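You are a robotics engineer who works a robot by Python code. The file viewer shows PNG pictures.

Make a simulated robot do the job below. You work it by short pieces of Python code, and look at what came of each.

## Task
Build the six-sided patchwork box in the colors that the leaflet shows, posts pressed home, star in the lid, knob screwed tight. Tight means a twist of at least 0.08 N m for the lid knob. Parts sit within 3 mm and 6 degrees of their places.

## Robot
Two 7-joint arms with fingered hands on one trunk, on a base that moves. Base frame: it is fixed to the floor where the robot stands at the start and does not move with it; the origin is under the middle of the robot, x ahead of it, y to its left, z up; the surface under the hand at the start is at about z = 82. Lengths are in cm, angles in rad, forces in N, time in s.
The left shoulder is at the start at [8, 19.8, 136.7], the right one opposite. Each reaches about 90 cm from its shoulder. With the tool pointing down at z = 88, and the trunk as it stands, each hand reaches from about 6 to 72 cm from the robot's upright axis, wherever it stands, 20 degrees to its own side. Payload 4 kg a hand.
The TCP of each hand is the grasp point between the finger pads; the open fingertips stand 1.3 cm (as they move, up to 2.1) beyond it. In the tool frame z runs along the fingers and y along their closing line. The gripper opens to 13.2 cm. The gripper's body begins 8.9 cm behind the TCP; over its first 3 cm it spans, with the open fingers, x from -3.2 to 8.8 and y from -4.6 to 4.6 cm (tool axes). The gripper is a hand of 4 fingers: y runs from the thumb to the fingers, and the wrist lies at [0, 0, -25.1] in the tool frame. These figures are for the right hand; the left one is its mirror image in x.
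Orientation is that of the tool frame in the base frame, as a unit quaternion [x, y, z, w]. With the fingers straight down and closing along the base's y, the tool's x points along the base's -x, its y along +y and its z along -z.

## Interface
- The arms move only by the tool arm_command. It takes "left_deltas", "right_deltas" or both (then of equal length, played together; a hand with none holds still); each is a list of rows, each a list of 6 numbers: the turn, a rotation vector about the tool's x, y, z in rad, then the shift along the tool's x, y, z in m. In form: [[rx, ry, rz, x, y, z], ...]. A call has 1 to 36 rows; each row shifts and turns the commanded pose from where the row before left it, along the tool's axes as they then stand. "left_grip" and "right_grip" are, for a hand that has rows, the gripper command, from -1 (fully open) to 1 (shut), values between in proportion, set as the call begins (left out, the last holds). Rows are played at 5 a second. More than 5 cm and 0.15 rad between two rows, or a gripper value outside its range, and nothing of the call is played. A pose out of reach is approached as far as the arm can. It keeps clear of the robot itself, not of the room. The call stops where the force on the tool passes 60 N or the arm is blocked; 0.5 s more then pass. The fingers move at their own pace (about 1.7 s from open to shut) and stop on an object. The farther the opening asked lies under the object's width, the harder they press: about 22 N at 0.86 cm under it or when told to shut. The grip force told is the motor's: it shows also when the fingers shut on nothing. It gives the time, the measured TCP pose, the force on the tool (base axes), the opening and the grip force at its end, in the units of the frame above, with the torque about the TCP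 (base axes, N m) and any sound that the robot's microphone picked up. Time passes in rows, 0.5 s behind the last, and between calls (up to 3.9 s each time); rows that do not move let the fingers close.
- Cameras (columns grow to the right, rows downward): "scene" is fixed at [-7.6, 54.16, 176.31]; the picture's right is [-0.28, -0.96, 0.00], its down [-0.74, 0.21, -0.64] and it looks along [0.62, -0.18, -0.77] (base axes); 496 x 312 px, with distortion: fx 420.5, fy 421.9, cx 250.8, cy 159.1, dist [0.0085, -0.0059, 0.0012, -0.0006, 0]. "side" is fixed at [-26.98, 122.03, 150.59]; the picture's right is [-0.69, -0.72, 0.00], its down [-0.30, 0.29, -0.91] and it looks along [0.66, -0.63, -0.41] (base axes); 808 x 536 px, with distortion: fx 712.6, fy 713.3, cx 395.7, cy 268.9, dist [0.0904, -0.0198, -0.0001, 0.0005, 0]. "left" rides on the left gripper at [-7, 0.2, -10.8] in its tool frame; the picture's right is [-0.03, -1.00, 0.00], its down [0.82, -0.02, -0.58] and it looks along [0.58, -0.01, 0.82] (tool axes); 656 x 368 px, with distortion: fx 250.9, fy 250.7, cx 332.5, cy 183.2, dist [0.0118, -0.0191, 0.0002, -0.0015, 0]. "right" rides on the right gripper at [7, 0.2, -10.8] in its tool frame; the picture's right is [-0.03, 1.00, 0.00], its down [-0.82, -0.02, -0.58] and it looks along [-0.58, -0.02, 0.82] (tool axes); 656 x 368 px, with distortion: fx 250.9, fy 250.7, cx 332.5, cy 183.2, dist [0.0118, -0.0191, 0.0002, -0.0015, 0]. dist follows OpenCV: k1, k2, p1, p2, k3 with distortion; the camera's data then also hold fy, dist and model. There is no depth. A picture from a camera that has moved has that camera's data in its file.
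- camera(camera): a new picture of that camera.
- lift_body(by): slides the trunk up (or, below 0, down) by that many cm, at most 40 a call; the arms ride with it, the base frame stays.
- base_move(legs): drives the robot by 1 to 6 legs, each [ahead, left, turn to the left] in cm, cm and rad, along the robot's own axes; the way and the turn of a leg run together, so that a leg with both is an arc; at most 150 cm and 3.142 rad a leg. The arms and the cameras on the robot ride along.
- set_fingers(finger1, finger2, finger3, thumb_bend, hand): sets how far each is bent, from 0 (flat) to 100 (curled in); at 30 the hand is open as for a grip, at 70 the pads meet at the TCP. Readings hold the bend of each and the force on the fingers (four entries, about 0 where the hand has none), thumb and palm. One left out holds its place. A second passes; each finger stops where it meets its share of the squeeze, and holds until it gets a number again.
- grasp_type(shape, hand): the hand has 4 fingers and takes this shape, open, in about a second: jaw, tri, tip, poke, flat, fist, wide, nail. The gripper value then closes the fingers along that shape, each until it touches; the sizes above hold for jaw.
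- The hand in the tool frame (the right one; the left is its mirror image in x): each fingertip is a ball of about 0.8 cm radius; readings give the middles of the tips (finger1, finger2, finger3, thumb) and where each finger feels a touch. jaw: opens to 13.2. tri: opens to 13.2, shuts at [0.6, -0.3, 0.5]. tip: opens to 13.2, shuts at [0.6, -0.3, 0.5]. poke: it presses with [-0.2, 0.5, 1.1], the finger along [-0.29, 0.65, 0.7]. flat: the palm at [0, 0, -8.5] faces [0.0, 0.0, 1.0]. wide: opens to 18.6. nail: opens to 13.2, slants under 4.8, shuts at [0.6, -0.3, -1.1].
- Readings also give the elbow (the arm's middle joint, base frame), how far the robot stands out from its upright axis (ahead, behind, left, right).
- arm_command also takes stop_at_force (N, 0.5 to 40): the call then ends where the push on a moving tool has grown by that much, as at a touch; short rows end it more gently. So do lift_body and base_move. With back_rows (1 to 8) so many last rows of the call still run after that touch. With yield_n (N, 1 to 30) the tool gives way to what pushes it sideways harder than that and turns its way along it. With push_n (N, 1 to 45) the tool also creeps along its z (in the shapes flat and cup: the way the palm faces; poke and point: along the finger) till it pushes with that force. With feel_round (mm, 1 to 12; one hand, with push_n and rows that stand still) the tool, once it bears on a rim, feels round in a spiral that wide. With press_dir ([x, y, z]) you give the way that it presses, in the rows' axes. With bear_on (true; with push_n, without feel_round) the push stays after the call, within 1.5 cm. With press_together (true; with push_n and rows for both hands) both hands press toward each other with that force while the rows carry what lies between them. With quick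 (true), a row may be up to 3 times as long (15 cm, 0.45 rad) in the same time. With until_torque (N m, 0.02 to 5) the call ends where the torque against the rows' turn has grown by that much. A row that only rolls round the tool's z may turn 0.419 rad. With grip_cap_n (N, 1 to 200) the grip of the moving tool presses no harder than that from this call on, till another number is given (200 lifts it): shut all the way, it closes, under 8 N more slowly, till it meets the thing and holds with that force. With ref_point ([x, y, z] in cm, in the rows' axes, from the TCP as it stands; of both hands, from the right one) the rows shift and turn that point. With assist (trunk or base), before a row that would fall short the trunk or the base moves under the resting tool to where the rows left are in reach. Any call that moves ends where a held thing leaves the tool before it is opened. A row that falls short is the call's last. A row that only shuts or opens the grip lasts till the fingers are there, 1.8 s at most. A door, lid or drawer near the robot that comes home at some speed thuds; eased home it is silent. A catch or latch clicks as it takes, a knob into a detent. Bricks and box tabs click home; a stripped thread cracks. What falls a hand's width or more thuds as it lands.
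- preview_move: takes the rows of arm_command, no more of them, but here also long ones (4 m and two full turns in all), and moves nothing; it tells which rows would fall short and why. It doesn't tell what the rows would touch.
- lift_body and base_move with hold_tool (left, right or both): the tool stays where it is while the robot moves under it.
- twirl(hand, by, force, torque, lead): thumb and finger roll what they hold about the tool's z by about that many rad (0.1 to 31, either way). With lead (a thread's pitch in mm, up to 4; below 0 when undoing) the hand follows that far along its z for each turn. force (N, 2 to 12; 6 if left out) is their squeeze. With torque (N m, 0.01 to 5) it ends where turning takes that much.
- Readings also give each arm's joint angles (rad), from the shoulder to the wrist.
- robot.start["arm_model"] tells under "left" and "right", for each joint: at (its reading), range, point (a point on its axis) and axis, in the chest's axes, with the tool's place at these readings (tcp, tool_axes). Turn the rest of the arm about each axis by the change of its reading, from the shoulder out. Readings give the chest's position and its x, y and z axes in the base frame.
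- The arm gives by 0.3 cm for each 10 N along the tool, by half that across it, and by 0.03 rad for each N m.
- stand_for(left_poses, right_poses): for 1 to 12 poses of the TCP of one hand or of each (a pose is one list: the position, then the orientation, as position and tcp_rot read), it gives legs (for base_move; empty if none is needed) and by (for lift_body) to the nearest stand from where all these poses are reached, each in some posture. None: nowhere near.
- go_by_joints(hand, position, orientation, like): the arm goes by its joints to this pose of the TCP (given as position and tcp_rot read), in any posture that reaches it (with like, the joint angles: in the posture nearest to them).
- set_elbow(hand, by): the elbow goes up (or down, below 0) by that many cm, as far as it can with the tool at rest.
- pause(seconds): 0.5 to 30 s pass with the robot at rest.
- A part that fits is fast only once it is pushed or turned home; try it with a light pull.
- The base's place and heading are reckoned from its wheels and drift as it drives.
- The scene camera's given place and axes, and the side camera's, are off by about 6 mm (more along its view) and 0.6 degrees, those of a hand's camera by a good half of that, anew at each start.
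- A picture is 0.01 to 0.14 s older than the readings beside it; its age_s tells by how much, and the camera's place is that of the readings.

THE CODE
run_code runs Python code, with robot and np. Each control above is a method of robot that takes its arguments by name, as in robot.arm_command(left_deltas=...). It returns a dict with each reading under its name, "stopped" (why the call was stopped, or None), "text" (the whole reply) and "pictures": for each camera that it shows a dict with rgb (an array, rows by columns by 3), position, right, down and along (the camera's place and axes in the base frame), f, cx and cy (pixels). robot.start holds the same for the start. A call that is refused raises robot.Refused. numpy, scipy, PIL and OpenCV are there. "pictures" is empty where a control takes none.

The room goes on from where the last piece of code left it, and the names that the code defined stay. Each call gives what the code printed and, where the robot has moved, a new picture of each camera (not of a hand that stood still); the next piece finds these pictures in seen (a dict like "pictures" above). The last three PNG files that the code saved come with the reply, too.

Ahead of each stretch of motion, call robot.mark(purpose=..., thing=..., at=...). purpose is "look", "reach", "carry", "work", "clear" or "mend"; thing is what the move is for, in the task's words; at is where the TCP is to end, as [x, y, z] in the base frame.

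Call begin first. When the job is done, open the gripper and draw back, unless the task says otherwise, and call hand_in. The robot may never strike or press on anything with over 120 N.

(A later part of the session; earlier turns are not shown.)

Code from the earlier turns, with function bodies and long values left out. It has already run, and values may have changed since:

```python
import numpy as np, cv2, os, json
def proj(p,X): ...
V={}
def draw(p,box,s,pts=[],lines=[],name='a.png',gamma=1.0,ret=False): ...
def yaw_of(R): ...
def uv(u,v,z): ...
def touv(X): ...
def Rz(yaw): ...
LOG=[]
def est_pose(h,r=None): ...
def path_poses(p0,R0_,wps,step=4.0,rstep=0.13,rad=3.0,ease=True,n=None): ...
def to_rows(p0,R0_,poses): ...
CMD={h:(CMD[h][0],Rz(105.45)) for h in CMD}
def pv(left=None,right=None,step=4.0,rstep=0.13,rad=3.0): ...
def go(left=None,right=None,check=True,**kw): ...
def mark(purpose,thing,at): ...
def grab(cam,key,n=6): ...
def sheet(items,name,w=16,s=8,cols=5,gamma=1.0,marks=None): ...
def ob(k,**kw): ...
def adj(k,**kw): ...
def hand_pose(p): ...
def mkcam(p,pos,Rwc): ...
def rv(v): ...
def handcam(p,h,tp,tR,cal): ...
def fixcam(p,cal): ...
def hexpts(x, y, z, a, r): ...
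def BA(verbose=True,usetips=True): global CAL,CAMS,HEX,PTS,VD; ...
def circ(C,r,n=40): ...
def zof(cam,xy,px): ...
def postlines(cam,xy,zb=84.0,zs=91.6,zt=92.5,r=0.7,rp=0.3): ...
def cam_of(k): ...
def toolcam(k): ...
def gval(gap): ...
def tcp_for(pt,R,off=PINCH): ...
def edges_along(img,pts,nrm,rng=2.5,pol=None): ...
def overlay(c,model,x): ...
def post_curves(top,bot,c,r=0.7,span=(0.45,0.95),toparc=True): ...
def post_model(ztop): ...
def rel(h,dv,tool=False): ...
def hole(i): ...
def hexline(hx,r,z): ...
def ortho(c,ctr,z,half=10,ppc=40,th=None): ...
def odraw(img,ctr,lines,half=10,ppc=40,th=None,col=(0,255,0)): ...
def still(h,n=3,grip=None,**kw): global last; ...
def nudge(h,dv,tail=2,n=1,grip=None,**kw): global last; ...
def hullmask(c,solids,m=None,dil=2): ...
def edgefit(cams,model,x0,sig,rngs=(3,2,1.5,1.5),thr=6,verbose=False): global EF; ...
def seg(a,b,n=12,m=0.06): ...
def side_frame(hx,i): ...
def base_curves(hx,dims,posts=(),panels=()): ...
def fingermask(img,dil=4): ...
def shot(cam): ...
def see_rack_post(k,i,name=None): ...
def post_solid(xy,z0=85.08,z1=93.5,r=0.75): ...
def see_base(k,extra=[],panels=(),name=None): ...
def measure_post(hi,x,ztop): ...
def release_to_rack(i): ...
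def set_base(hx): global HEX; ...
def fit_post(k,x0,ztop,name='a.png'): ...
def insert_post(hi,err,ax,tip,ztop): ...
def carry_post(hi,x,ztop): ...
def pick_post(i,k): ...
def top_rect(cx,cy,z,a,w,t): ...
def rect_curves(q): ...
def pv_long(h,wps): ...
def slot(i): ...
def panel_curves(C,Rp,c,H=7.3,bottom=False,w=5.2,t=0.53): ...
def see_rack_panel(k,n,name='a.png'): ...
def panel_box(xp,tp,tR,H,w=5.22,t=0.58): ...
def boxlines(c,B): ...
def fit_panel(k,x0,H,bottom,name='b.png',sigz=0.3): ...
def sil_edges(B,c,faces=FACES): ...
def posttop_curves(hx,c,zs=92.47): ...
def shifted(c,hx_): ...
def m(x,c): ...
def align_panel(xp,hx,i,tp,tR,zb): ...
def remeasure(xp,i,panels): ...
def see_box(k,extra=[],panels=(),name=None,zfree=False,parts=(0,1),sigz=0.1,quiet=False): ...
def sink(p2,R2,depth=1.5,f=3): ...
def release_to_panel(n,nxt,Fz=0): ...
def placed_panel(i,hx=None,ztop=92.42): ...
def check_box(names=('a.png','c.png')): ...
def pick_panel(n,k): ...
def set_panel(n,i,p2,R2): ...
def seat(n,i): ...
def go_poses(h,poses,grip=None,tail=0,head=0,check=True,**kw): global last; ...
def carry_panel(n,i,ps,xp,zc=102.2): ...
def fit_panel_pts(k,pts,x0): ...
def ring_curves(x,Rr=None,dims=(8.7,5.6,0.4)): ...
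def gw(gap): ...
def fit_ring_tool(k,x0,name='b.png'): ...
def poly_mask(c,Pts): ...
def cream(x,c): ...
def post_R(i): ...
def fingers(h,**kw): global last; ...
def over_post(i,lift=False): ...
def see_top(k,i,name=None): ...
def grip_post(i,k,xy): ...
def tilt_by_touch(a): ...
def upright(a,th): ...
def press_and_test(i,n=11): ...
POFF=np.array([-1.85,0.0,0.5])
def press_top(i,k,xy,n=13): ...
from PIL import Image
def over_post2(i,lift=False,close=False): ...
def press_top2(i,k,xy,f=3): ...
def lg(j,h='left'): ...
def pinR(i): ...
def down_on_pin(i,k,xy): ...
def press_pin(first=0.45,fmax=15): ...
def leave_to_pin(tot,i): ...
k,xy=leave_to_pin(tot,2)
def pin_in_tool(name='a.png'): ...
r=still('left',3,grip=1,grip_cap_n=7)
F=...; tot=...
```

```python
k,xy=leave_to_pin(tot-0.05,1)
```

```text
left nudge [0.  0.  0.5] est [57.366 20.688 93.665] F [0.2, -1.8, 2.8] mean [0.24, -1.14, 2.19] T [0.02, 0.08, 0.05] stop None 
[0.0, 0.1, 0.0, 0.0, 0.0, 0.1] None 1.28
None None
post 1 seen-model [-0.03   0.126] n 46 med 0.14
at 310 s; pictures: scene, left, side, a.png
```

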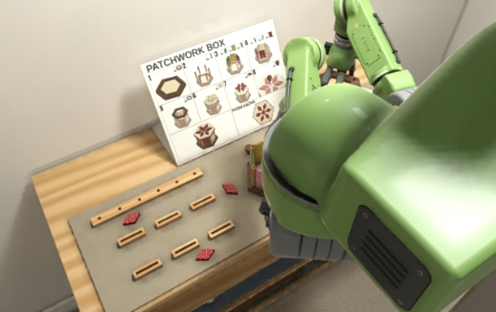

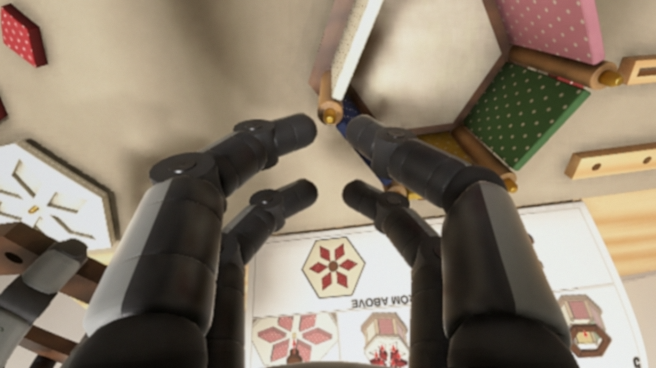

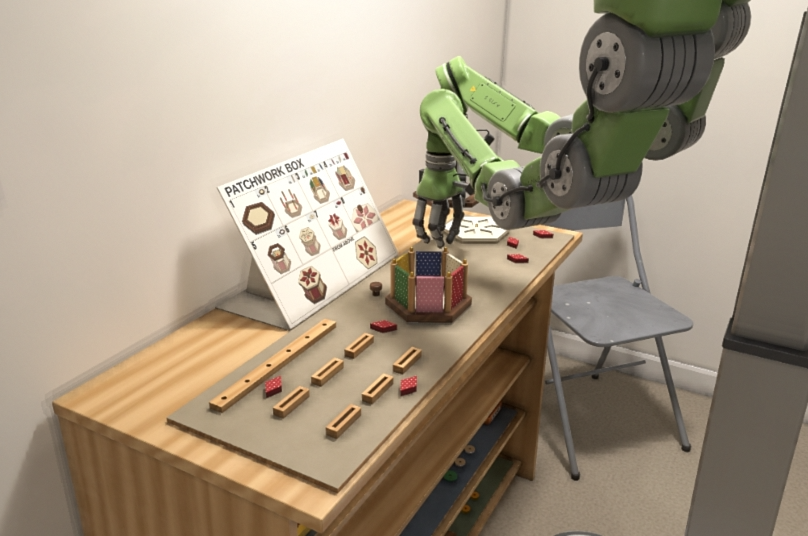

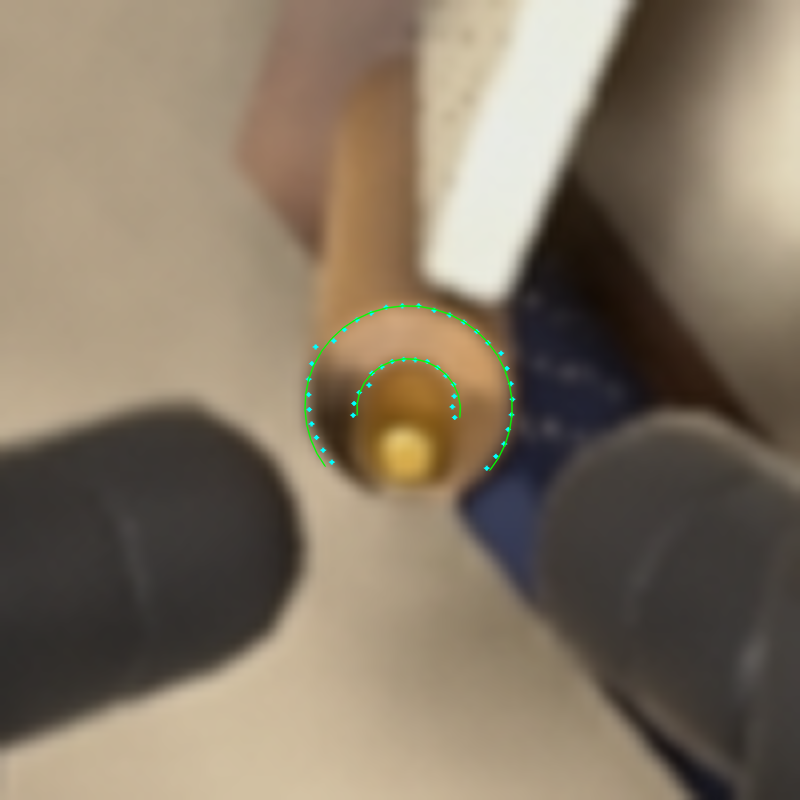

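```python
r=down_on_pin(1,k,xy);pin_in_tool()
```

```text
move [-0.025 -0.041 -1.536]
163 time_s: 311.7 | position: [65.01, 20.52, 93.66] | contact_force: [0.0, -0.1, 1.0] | mean force: [0.26, -0.1, 0.11] | torque: [0.03, -0.02, 0.01] | bend: [66.0, 66.0, 66.0, 66.0] | finger forces: [0.0, 0.0, 0.0, 0.0, 0.1, 0.0]
[[-1.81, 1.43, 0.55], [1.79, 1.4, 0.5], [1.79, -1.45, 0.54], [-1.89, -1.58, 0.55]] [65.049 20.526 93.657]
at 312 s; pictures: scene, left, side, a.png
```

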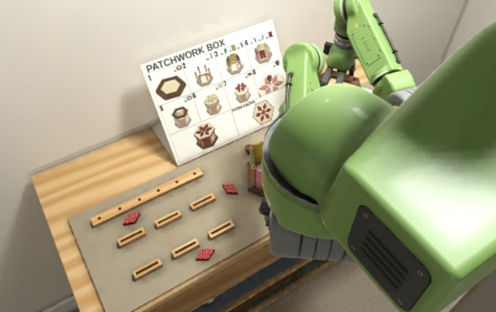

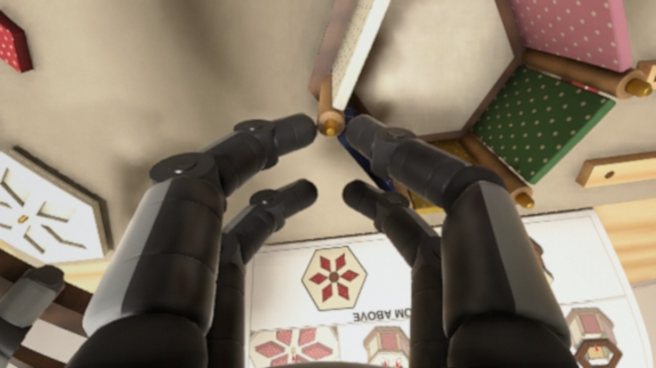

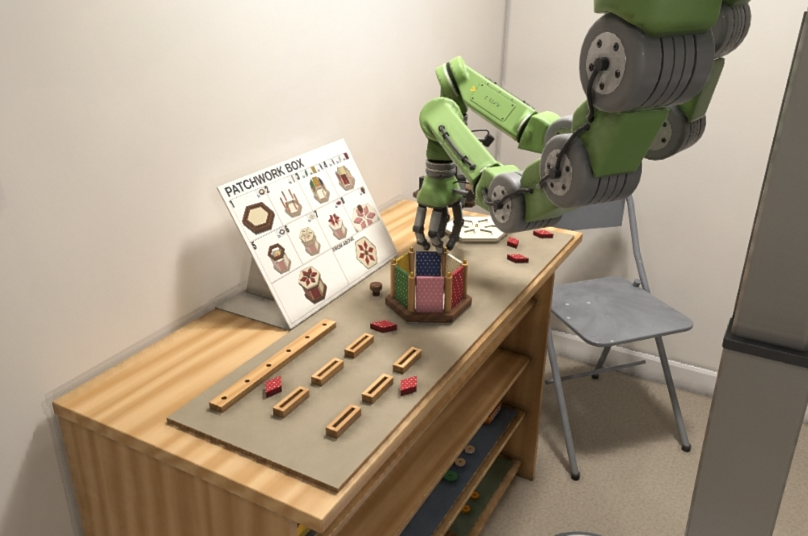

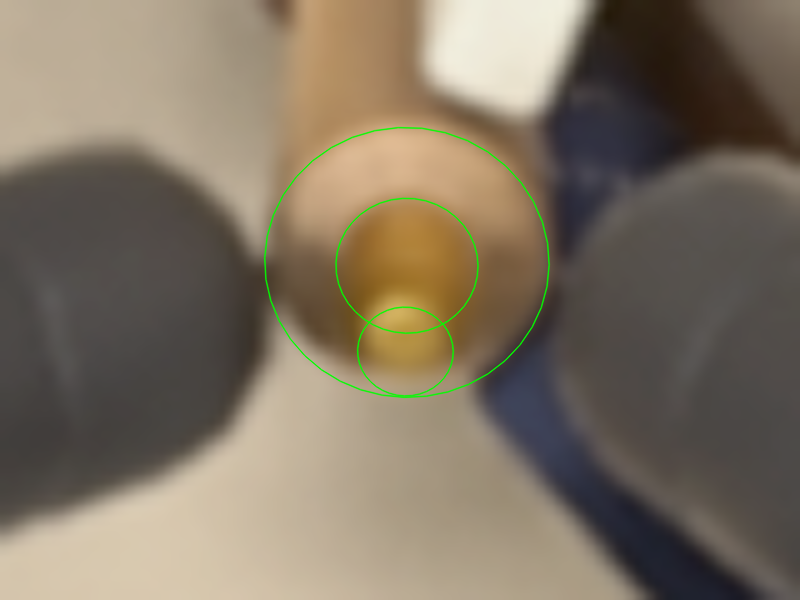

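```python
r=still('left',3,grip=1,grip_cap_n=7);lg(len(LOG)-1)
F=r['left_mean force']
if np.hypot(*F[:2])<2 and not r.get('heard'):
    sn,tot,F=press_pin(first=0.4,fmax=8.5);print(sn,tot,F)
```

```text
164 time_s: 313.1 | position: [65.01, 20.54, 93.66] | contact_force: [-0.5, 0.2, -0.2] | mean force: [0.13, 0.38, 0.3] | torque: [-0.02, 0.05, 0.02] | bend: [69.0, 71.0, 71.0, 70.0] | finger forces: [7.2, 0.0, 0.0, 0.1, 7.7, 0.1] | touch: [[-1.85, 0.37, 0.62], -, -, [-1.91, -0.24, 0.64]]
left nudge [ 0.   0.  -0.4] est [64.991 20.524 93.59 ] F [-0.3, 2.0, 8.9] mean [0.35, 1.14, 6.93] T [-0.03, 0.15, -0.01] stop None 
    [10.5, 0.0, 0.0, 0.0, 10.6, 0.1] [[-1.78, 0.56, 0.83], None, None, [-1.82, -0.42, 0.58]] [-1.82, 0.94, 0.47] [-1.76, -0.9, 0.62]
left nudge [ 0.009  0.028 -0.2  ] est [65.018 20.53  93.569] F [-0.9, 0.3, 9.9] mean [-0.72, 0.53, 9.67] T [-0.07, 0.17, 0.0] stop None 
    [11.6, 0.0, 0.1, 0.0, 10.8, 0.1] [[-1.87, 0.47, 0.89], None, None, [-1.8, -0.41, 0.63]] [-1.82, 0.94, 0.47] [-1.83, -0.83, 0.61]
False 0.6000000000000001 [-0.72  0.53  9.67]
at 315 s; pictures: scene, left, side
```

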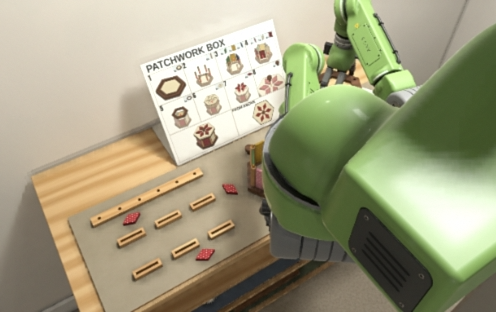

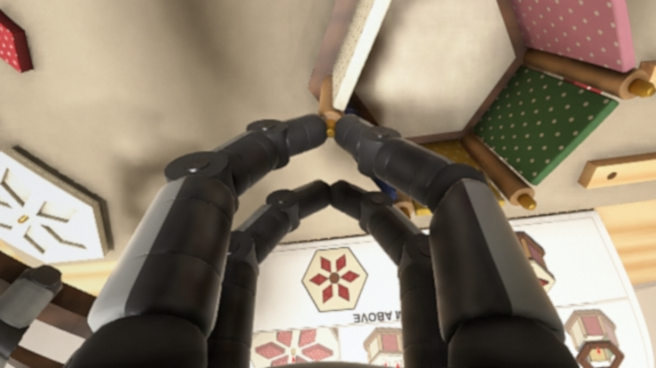

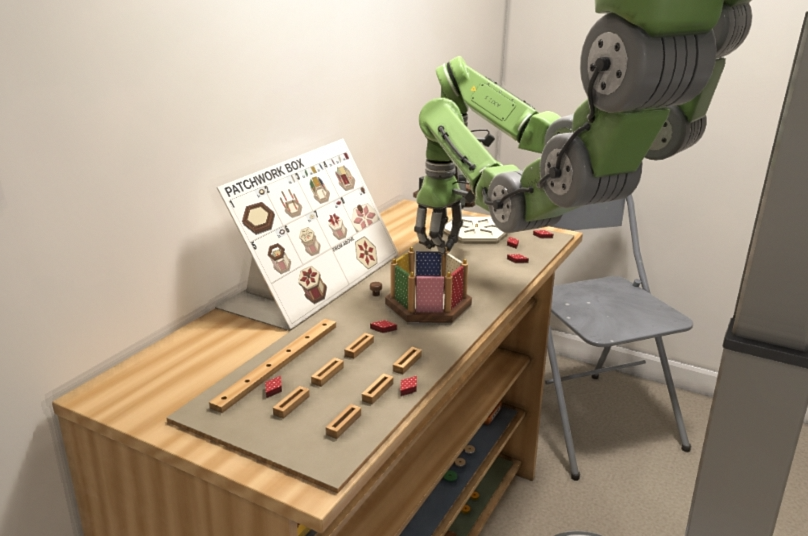

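```python
k,xy=leave_to_pin(tot+0.1,4)
```

```text
left nudge [0.  0.  0.8] est [64.941 20.593 93.81 ] F [0.7, 0.8, -2.9] mean [-0.02, 0.48, -1.32] T [0.03, -0.04, 0.01] stop None pop
[0.0, 0.0, 0.1, 0.0, 0.1, 0.1] None 1.24
None None
post 4 seen-model [ 0.036 -0.05 ] n 46 med 0.20
at 319 s; pictures: scene, left, side, a.png
```

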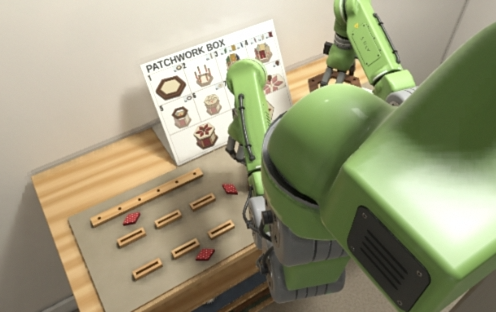

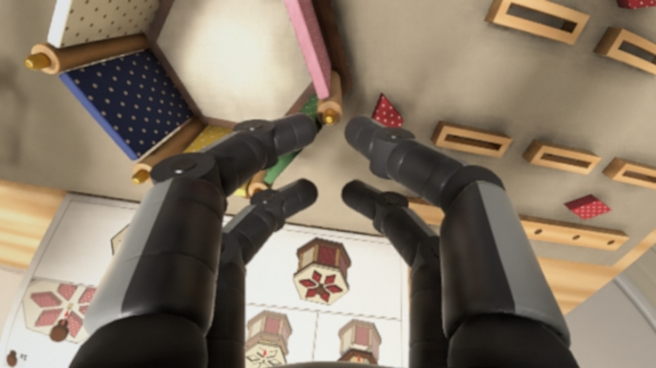

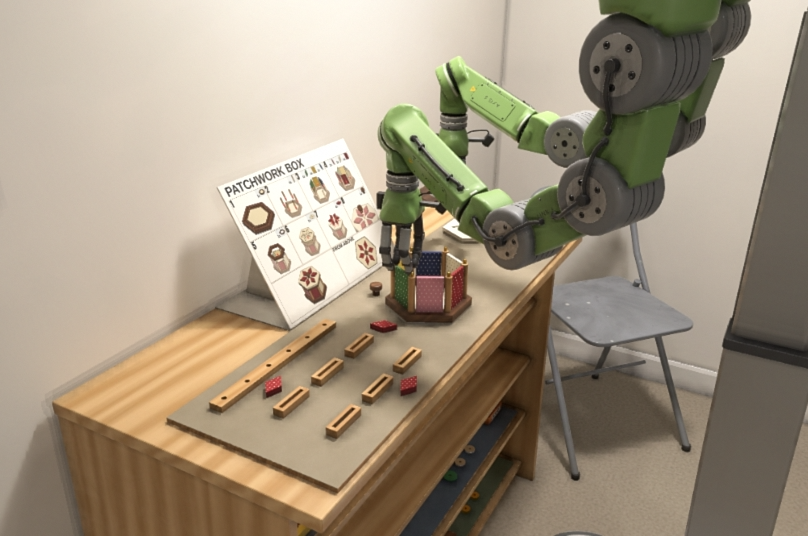

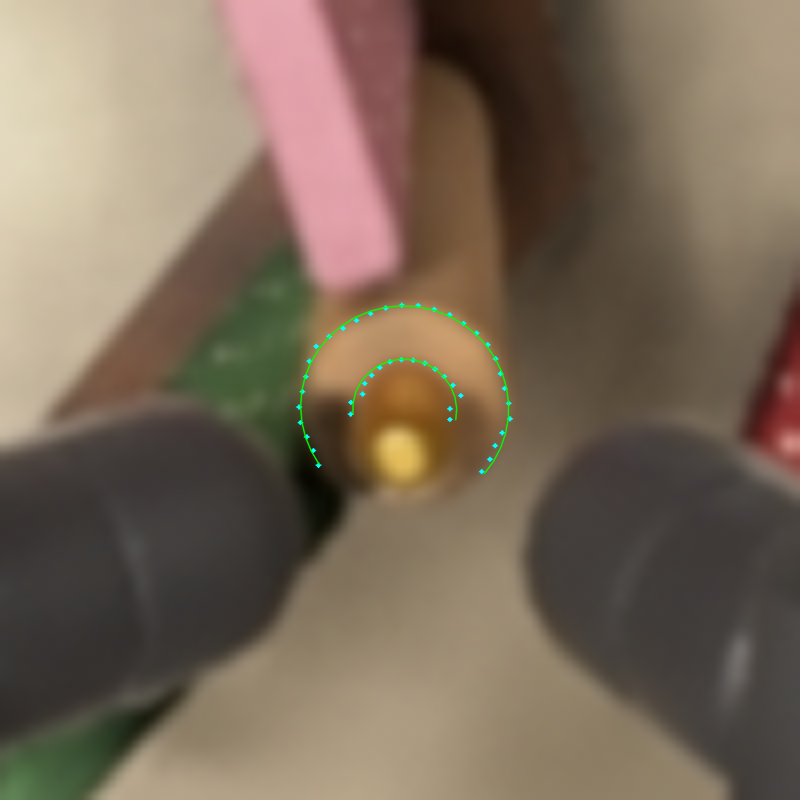

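```python
r=down_on_pin(4,k,xy);pin_in_tool()
```

```text
move [-0.008 -0.097 -1.48 ]
170 time_s: 320.4 | position: [61.17, 34.56, 93.74] | contact_force: [-0.1, 0.2, 0.6] | mean force: [0.01, -0.11, -0.38] | torque: [0.02, -0.01, 0.02] | bend: [66.0, 66.0, 66.0, 67.0] | finger forces: [0.0, 0.0, 0.0, 0.0, 0.0, 0.1]
[[-1.86, 1.44, 0.57], [1.81, 1.43, 0.49], [1.84, -1.45, 0.48], [-1.82, -1.48, 0.65]] [61.185 34.607 93.664]
at 320 s; pictures: scene, left, side, a.png
```

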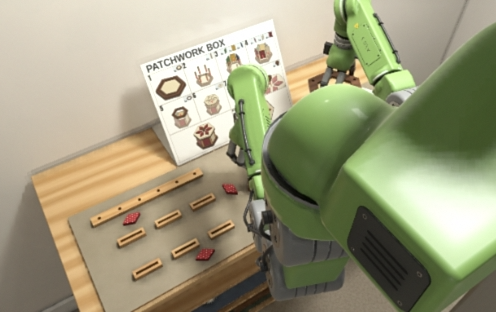

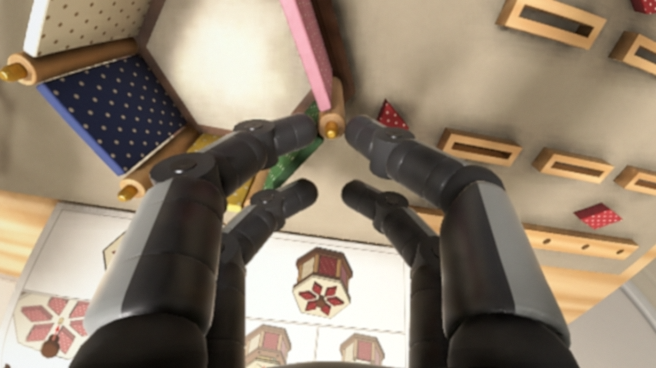

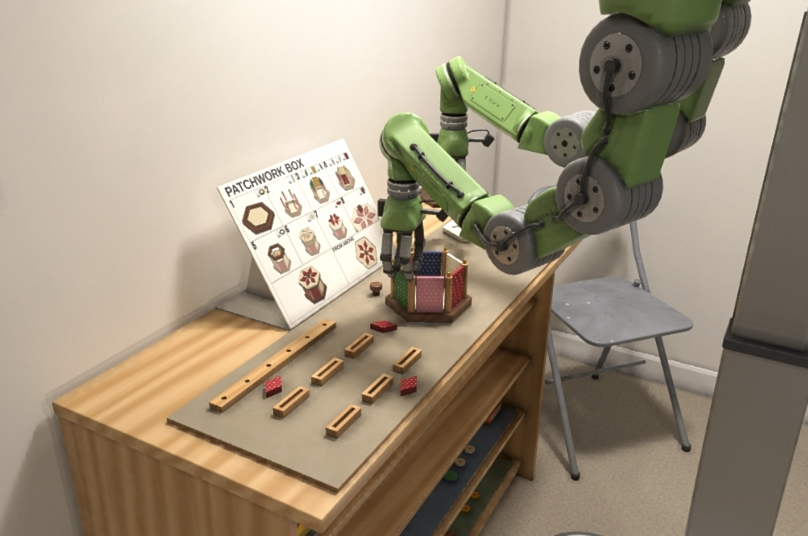

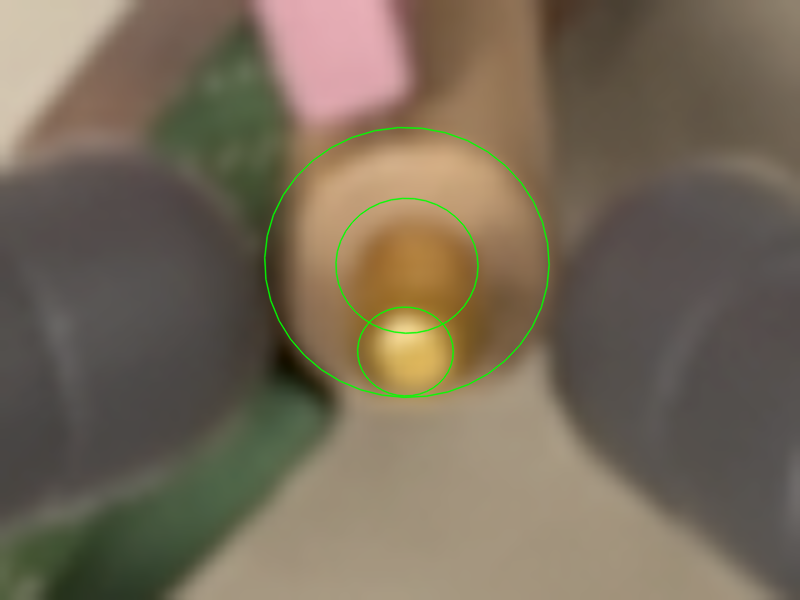

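```python
r=still('left',3,grip=1,grip_cap_n=7);lg(len(LOG)-1)
F=r['left_mean force']
if np.hypot(*F[:2])<2 and not r.get('heard'):
    sn,tot,F=press_pin(first=0.45,fmax=11);print(sn,tot,F)
```

```text
171 time_s: 321.7 | position: [61.17, 34.55, 93.74] | contact_force: [0.6, -0.1, 0.2] | mean force: [0.0, 0.14, 0.2] | torque: [-0.02, 0.0, 0.02] | bend: [69.0, 71.0, 71.0, 70.0] | finger forces: [7.2, 0.1, 0.0, 0.1, 7.1, 0.0] | touch: [[-1.95, 0.47, 0.59], -, -, [-1.82, -0.22, 0.52]]
left nudge [ 0.    0.   -0.45] est [61.171 34.669 93.427] F [-0.9, 0.7, 6.2] mean [-0.43, 1.05, 6.38] T [-0.09, 0.08, -0.03] stop None snap
    [9.6, 0.0, 0.0, 0.0, 9.9, 0.1] [[-1.78, 0.45, 0.89], None, None, [-1.83, -0.23, 0.59]] [-1.79, 1.0, 0.39] [-1.78, -0.85, 0.46]
snap 0.45 [-0.43  1.05  6.38]
at 323 s; pictures: scene, left, side
```

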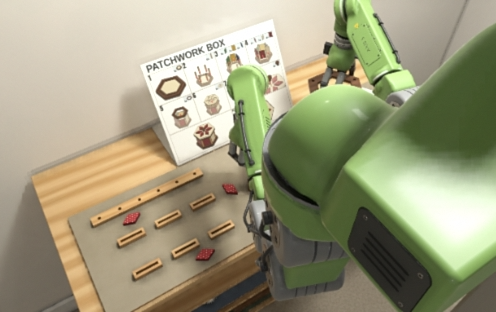

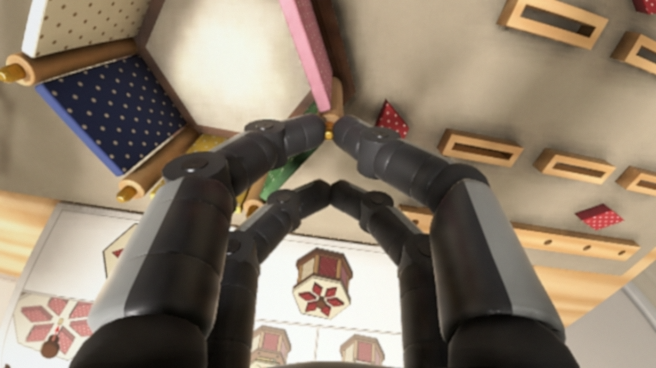

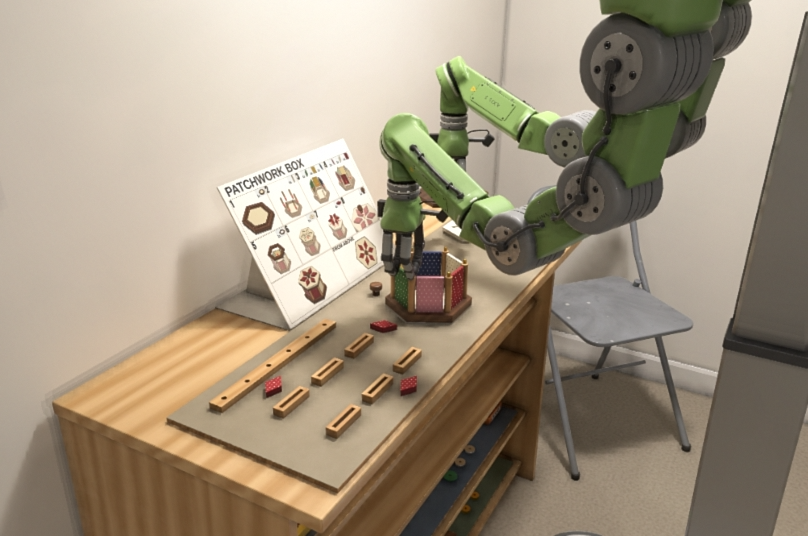

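```python
k,xy=leave_to_pin(0.19,1)
r=down_on_pin(1,k,xy);pin_in_tool('b.png')
```

```text
left nudge [0.   0.   0.29] est [61.185 34.675 93.465] F [-2.2, 0.6, 2.4] mean [-1.49, 0.5, 3.11] T [-0.07, 0.06, -0.03] stop None 
[0.0, 0.0, 0.0, 0.0, 0.0, 0.0] None 1.34
None None
post 1 seen-model [-0.053  0.044] n 46 med 0.28
move [ 0.089  0.093 -1.555]
176 time_s: 328.3 | position: [65.07, 20.56, 93.56] | contact_force: [0.1, 1.0, 0.2] | mean force: [0.49, -0.15, -0.21] | torque: [0.01, 0.02, 0.01] | bend: [66.0, 66.0, 67.0, 66.0] | finger forces: [0.0, 0.0, 0.1, 0.1, 0.0, 0.1]
[[-1.79, 1.51, 0.53], [1.83, 1.45, 0.55], [1.8, -1.44, 0.54], [-1.8, -1.49, 0.49]] [65.143 20.641 93.567]
at 328 s; pictures: scene, left, side, a.png, b.png
```

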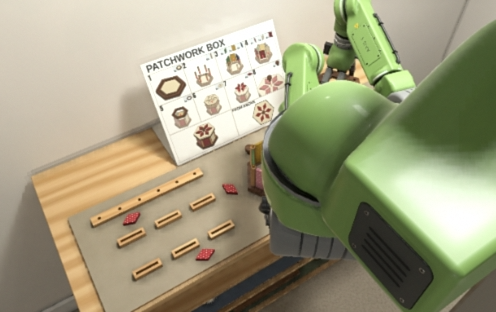

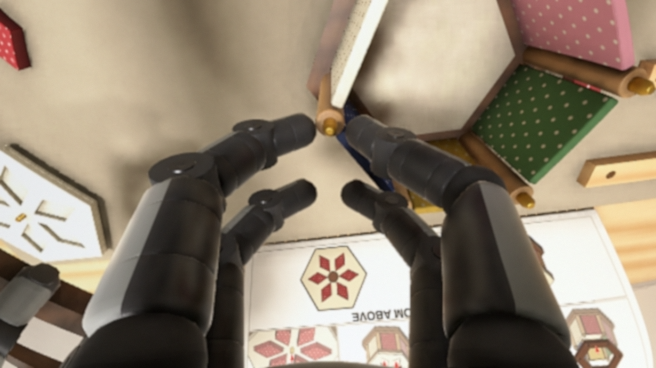

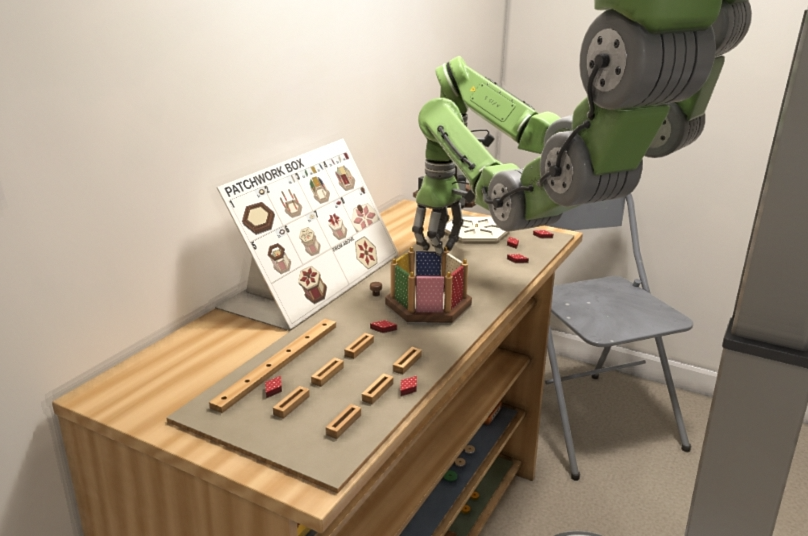

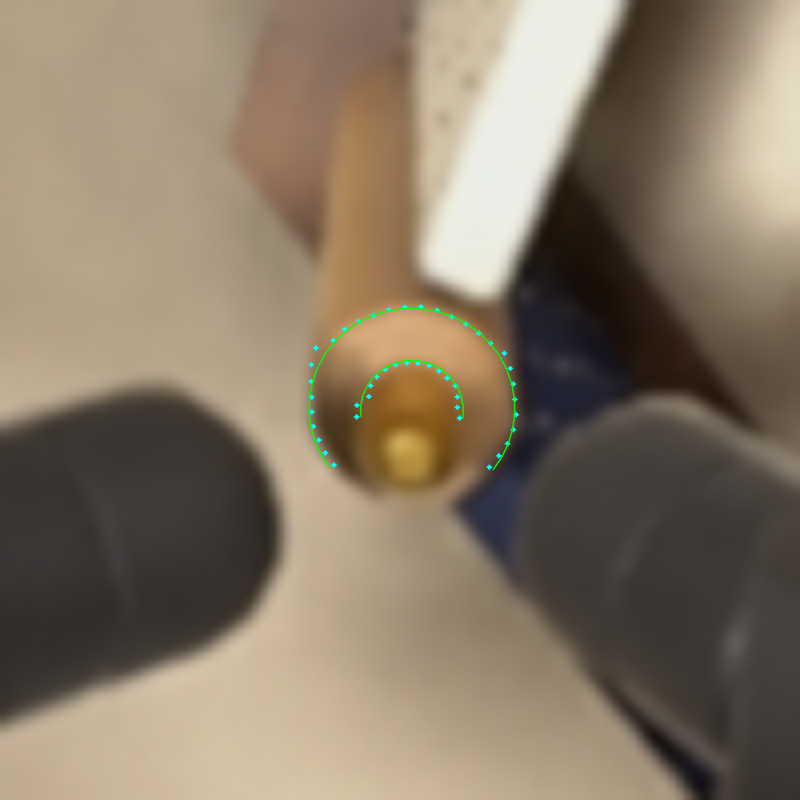

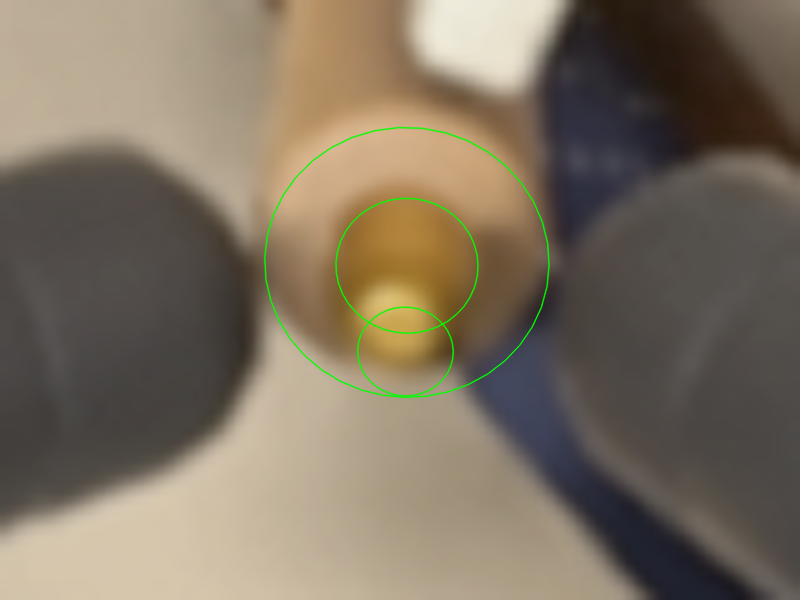

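```python
r=still('left',3,grip=1,grip_cap_n=7);lg(len(LOG)-1)
F=r['left_mean force']
if np.hypot(*F[:2])<2 and not r.get('heard'):
    sn,tot,F=press_pin(first=0.38,fmax=11);print(sn,tot,F)
```

```text
177 time_s: 329.6 | position: [65.06, 20.65, 93.75] | contact_force: [0.0, 0.3, 1.6] | mean force: [0.18, 0.21, 0.68] | torque: [-0.01, 0.05, 0.01] | bend: [69.0, 71.0, 71.0, 70.0] | finger forces: [2.8, 0.0, 0.1, 0.1, 2.8, 0.0] | touch: [[-2.03, 0.49, 0.79], -, -, [-1.97, -0.42, 0.72]]
left nudge [ 0.    0.   -0.38] est [65.104 20.656 93.467] F [1.5, -0.8, 4.0] mean [1.11, -0.73, 4.78] T [-0.05, 0.07, 0.02] stop None snap
    [5.8, 0.0, 0.0, 0.0, 4.9, 0.0] [[-2.0, 0.61, 0.85], None, None, [-1.9, -0.42, 0.82]] [-1.85, 1.07, 0.47] [-1.76, -0.81, 0.5]
snap 0.38 [ 1.11 -0.73  4.78]
at 331 s; pictures: scene, left, side
```

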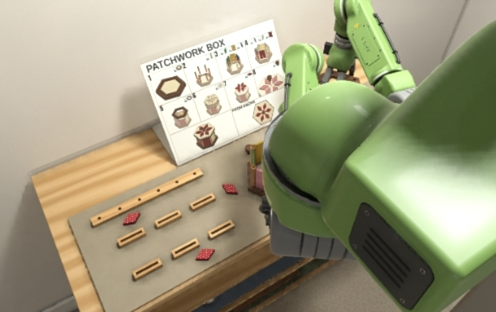

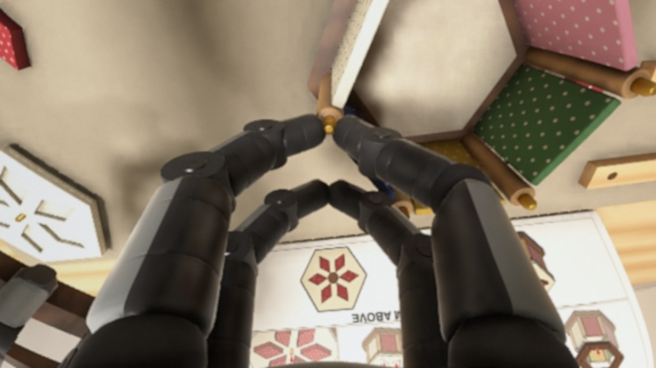

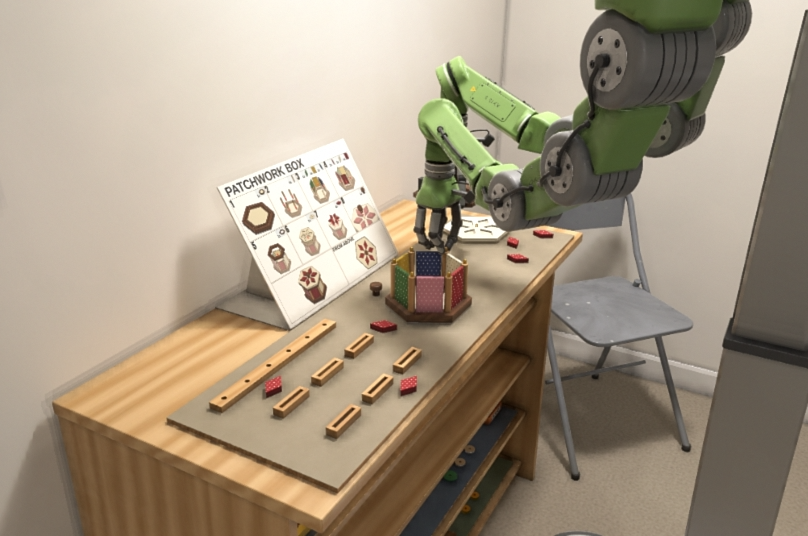

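```python
ks=[k_ for k_ in V if k_[0]=='L' and k_[1:].isdigit() and int(k_[1:])>=192]
for k_ in ks: print(k_,hand_pose(V[k_])[0],round(yaw_of(hand_pose(V[k_])[1]),1))
ctr=HEX[0][:3];ims=[]
sel=[k_ for k_ in ks if hand_pose(V[k_])[0][2]>94.8][-5:]
for k_ in sel+[ks[-1]]:
    c=cam_of(k_);im=ortho(c,ctr,92.45,half=8.5,ppc=35)
    odraw(im,ctr,[placed_panel(i)[[0,1,2,3,0]] for i in range(6)]+[circ([*hole(i)[:2],92.47],0.7) for i in range(6)],half=8.5,ppc=35)
    ims.append(im)
print(sel)
Image.fromarray(np.vstack([np.hstack(ims[:3]),np.hstack(ims[3:6])])).save('a.png')
```

```text
L192 [67.671 23.335 92.529] 165.1
L193 [67.568 30.727 95.125] 225.0
L194 [67.714 30.717 93.504] 225.1
L195 [67.875 30.932 95.107] 235.1
L196 [57.501 20.599 95.248] 215.2
L197 [57.418 20.696 93.604] 215.2
L198 [64.99  20.68  95.156] 275.0
L199 [65.049 20.526 93.657] 274.9
L200 [61.245 34.697 95.096] 295.1
L201 [61.185 34.607 93.664] 295.1
L202 [64.853 20.47  95.178] 275.1
L203 [65.143 20.641 93.567] 275.2
['L195', 'L196', 'L198', 'L200', 'L202']
at 331 s; pictures: a.png
```

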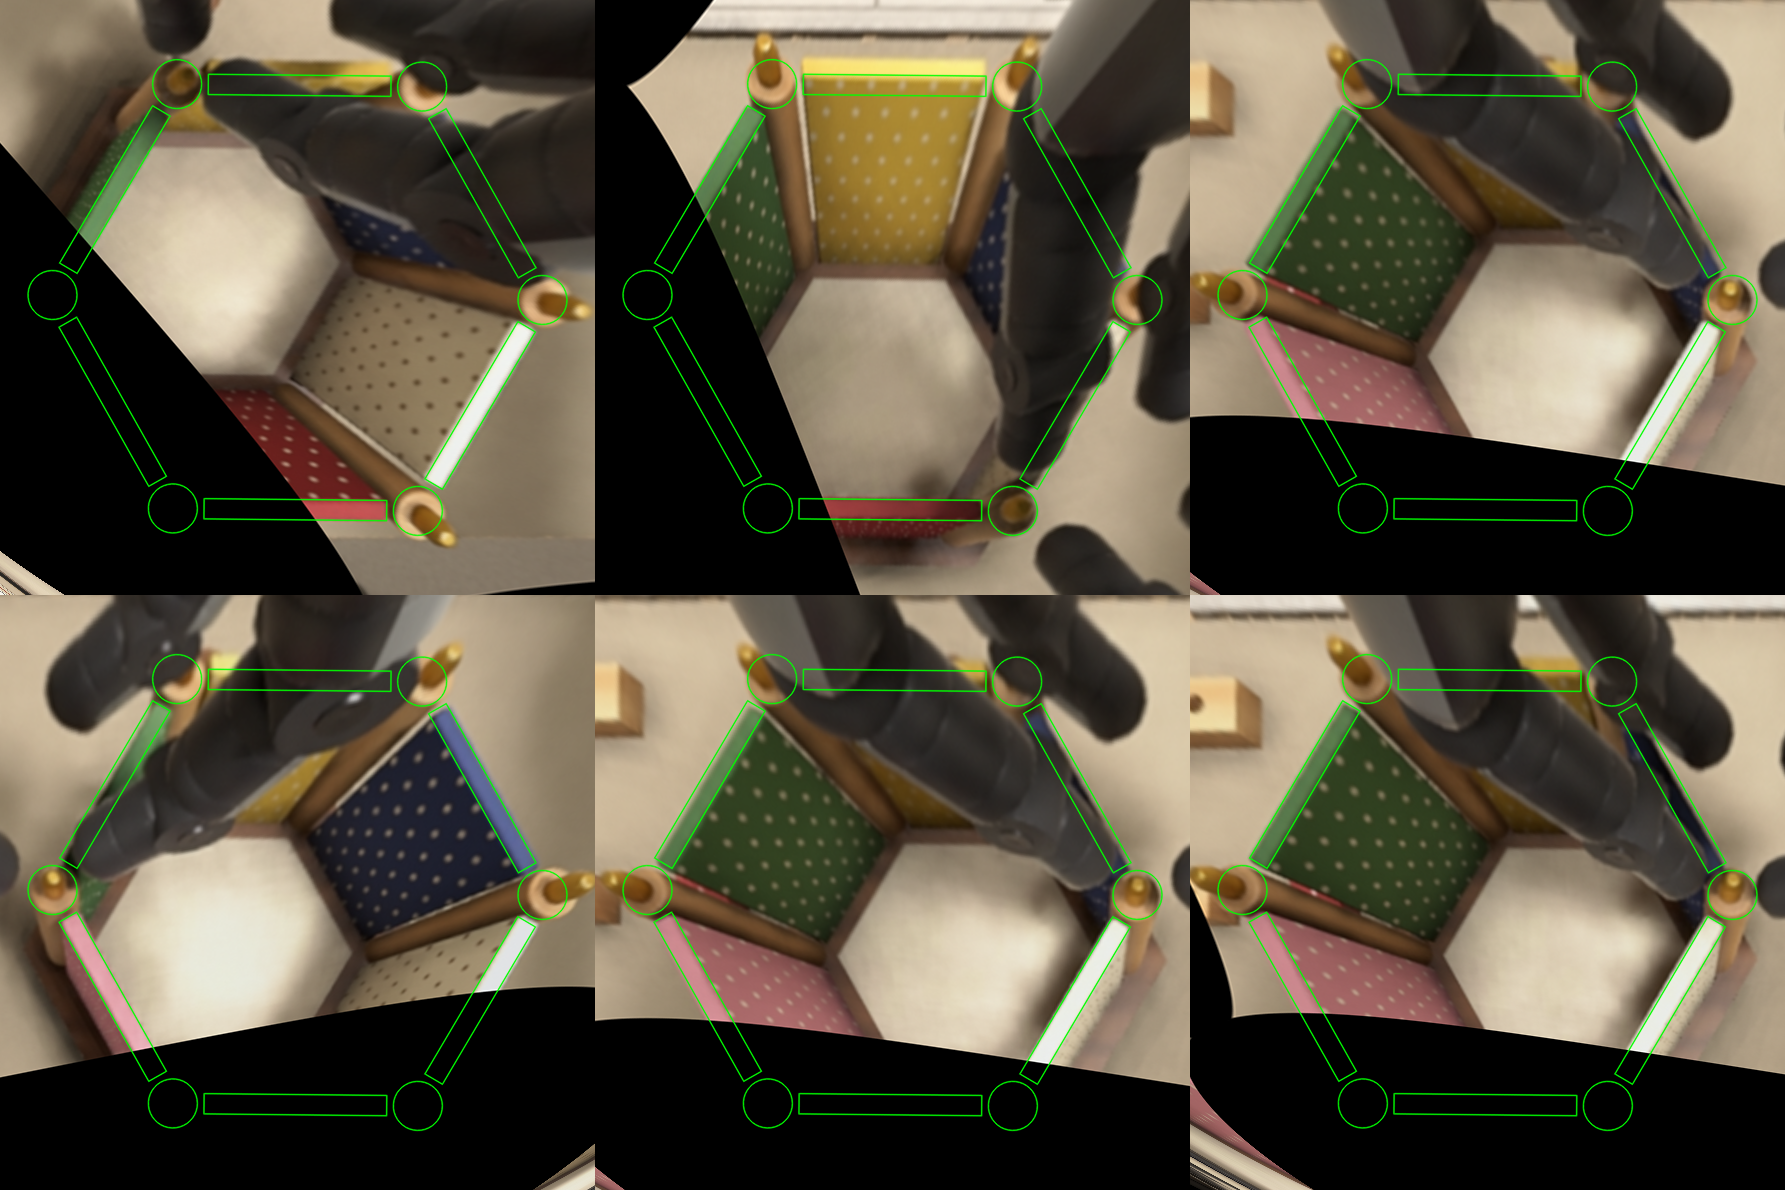

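```python
r=nudge('left',[0,0,0.2],n=1,tail=1)
r=still('left',1,grip=gval(1.3));print(r['left_finger forces'],r.get('heard'),r['left_finger_gap'])
m5,t5,n5=side_frame(HEX[0],5);a5=np.degrees(np.arctan2(n5[1],n5[0]))+180;print(m5,a5)
R2=Rz(a5);p0,R=CMD['left']
mark("mend","yellow panel",np.r_[m5[:2],92.5])
r=go(left=[(np.r_[p0[:2],95.8],R),(np.r_[m5[:2],96.0],R2),(np.r_[m5[:2],95.0],R2)],rad=0.8,step=3,tail=1,quiet=True)
print(r.get('heard'),r['stopped'])
k=shot('left');c=cam_of(k);im=ortho(c,ctr,92.45,half=8.5,ppc=50)
odraw(im,ctr,[placed_panel(i)[[0,1,2,3,0]] for i in range(6)]+[circ([*hole(i)[:2],92.47],0.7) for i in range(6)],half=8.5,ppc=50)
Image.fromarray(im).save('a.png');print(hand_pose(V[k])[0],touv(hand_pose(V[k])[0]),touv(m5))
```

```text
left nudge [0.  0.  0.2] est [65.136 20.676 93.503] F [1.0, -0.2, 2.6] mean None T [-0.03, 0.08, -0.01] stop None 
[0.0, 0.0, 0.0, 0.1, 0.0, 0.0] None 1.3
[67.222 28.687 85.076] 195.0243763503021
None None
[67.176 28.736 94.915] [ 5.845 -0.013 94.915] [ 5.877 -0.072 85.076]
at 336 s; pictures: scene, left, side, a.png
```

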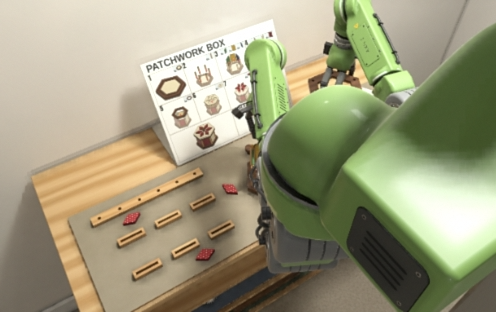

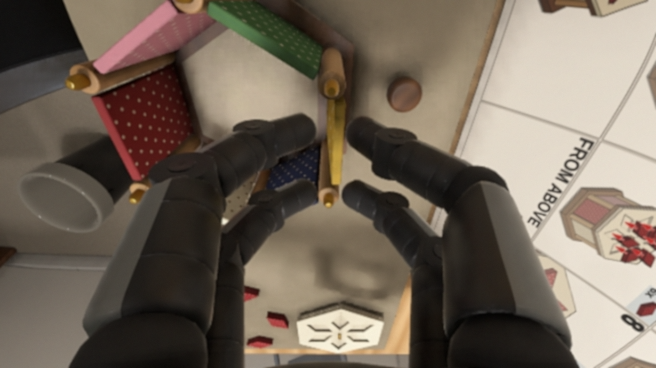

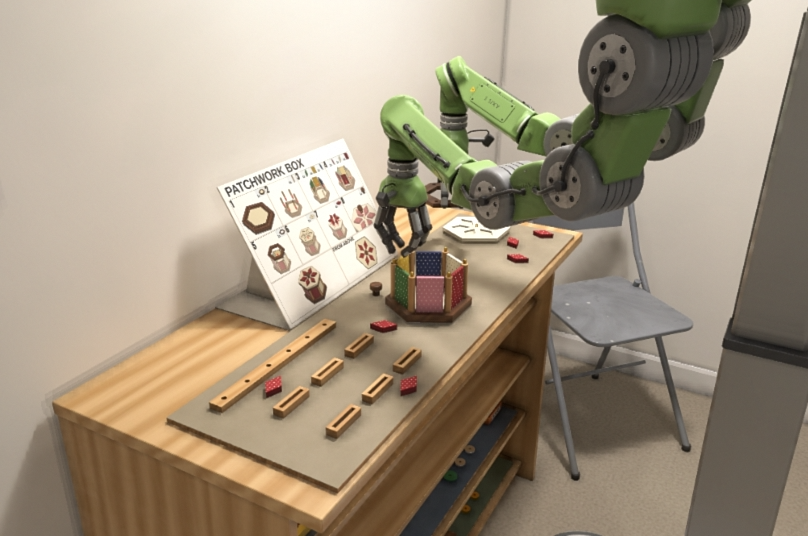

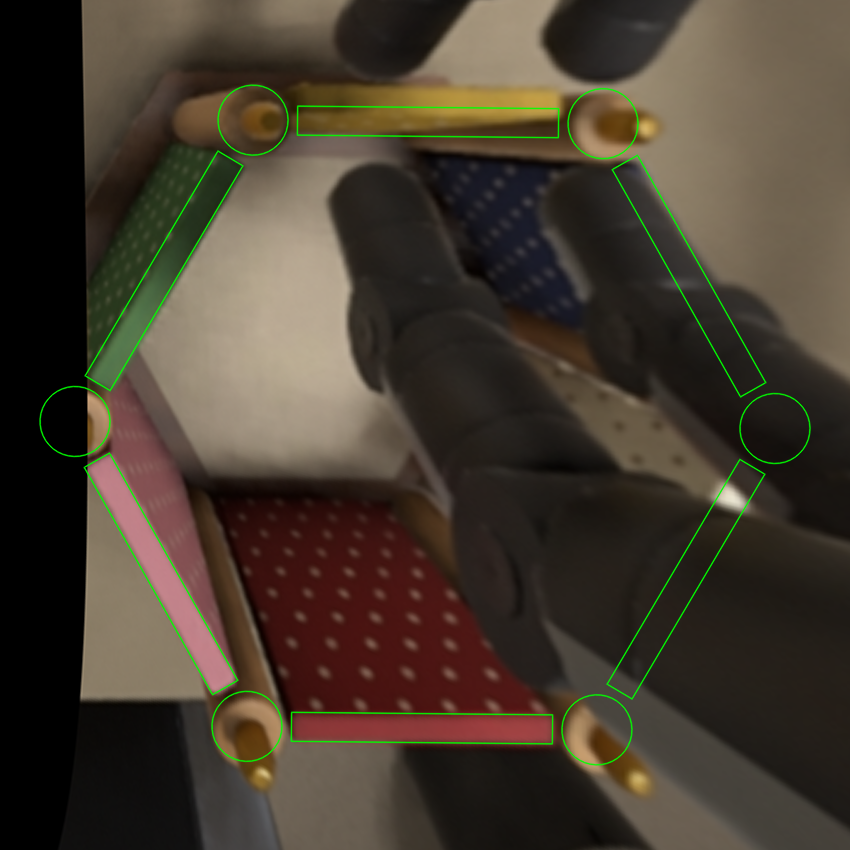

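```python
p,R=CMD['left'];tp=hand_pose(V[k])[0]
g=np.r_[p[:2]+0.5*(m5[:2]-tp[:2]),92.65]
r=go(left=[(g,R)],lgrip=gval(2.1),head=1,step=0.6,ease=False,stop_at_force=3,quiet=True);lg(len(LOG)-1)
if not r['stopped']:
    r=still('left',3,grip=gval(0.5),grip_cap_n=3);lg(len(LOG)-1);print(r['left_fingertips'])
    k=shot('left');c=cam_of(k);im=ortho(c,ctr,92.45,half=8.5,ppc=50)
    odraw(im,ctr,[placed_panel(i)[[0,1,2,3,0]] for i in range(6)]+[circ([*hole(i)[:2],92.47],0.7) for i in range(6)],half=8.5,ppc=50)
    Image.fromarray(im).save('a.png')
```

```text
182 time_s: 337.5 | position: [67.23, 28.72, 92.68] | contact_force: [-0.4, -0.3, 0.1] | torque: [-0.03, 0.02, 0.03] | bend: [64.0, 64.0, 64.0, 63.0] | finger forces: [0.0, 0.1, 0.0, 0.1, 0.1, 0.0]
183 time_s: 338.9 | position: [67.19, 28.7, 92.68] | contact_force: [0.6, -0.5, 0.2] | mean force: [-0.04, 0.16, 0.16] | torque: [0.01, 0.02, 0.0] | bend: [70.0, 69.0, 69.0, 67.0] | finger forces: [1.7, 1.4, 1.5, 0.0, 1.4, 0.1] | touch: [[-1.73, 0.17, 0.41], [1.89, 0.3, 0.42], [1.82, -0.33, 0.4], [-1.94, -0.42, 0.46]]
[[-1.79, 0.91, 0.45], [1.85, 1.02, 0.41], [1.87, -1.01, 0.46], [-1.8, -0.95, 0.44]]
at 339 s; pictures: scene, left, side, a.png
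```

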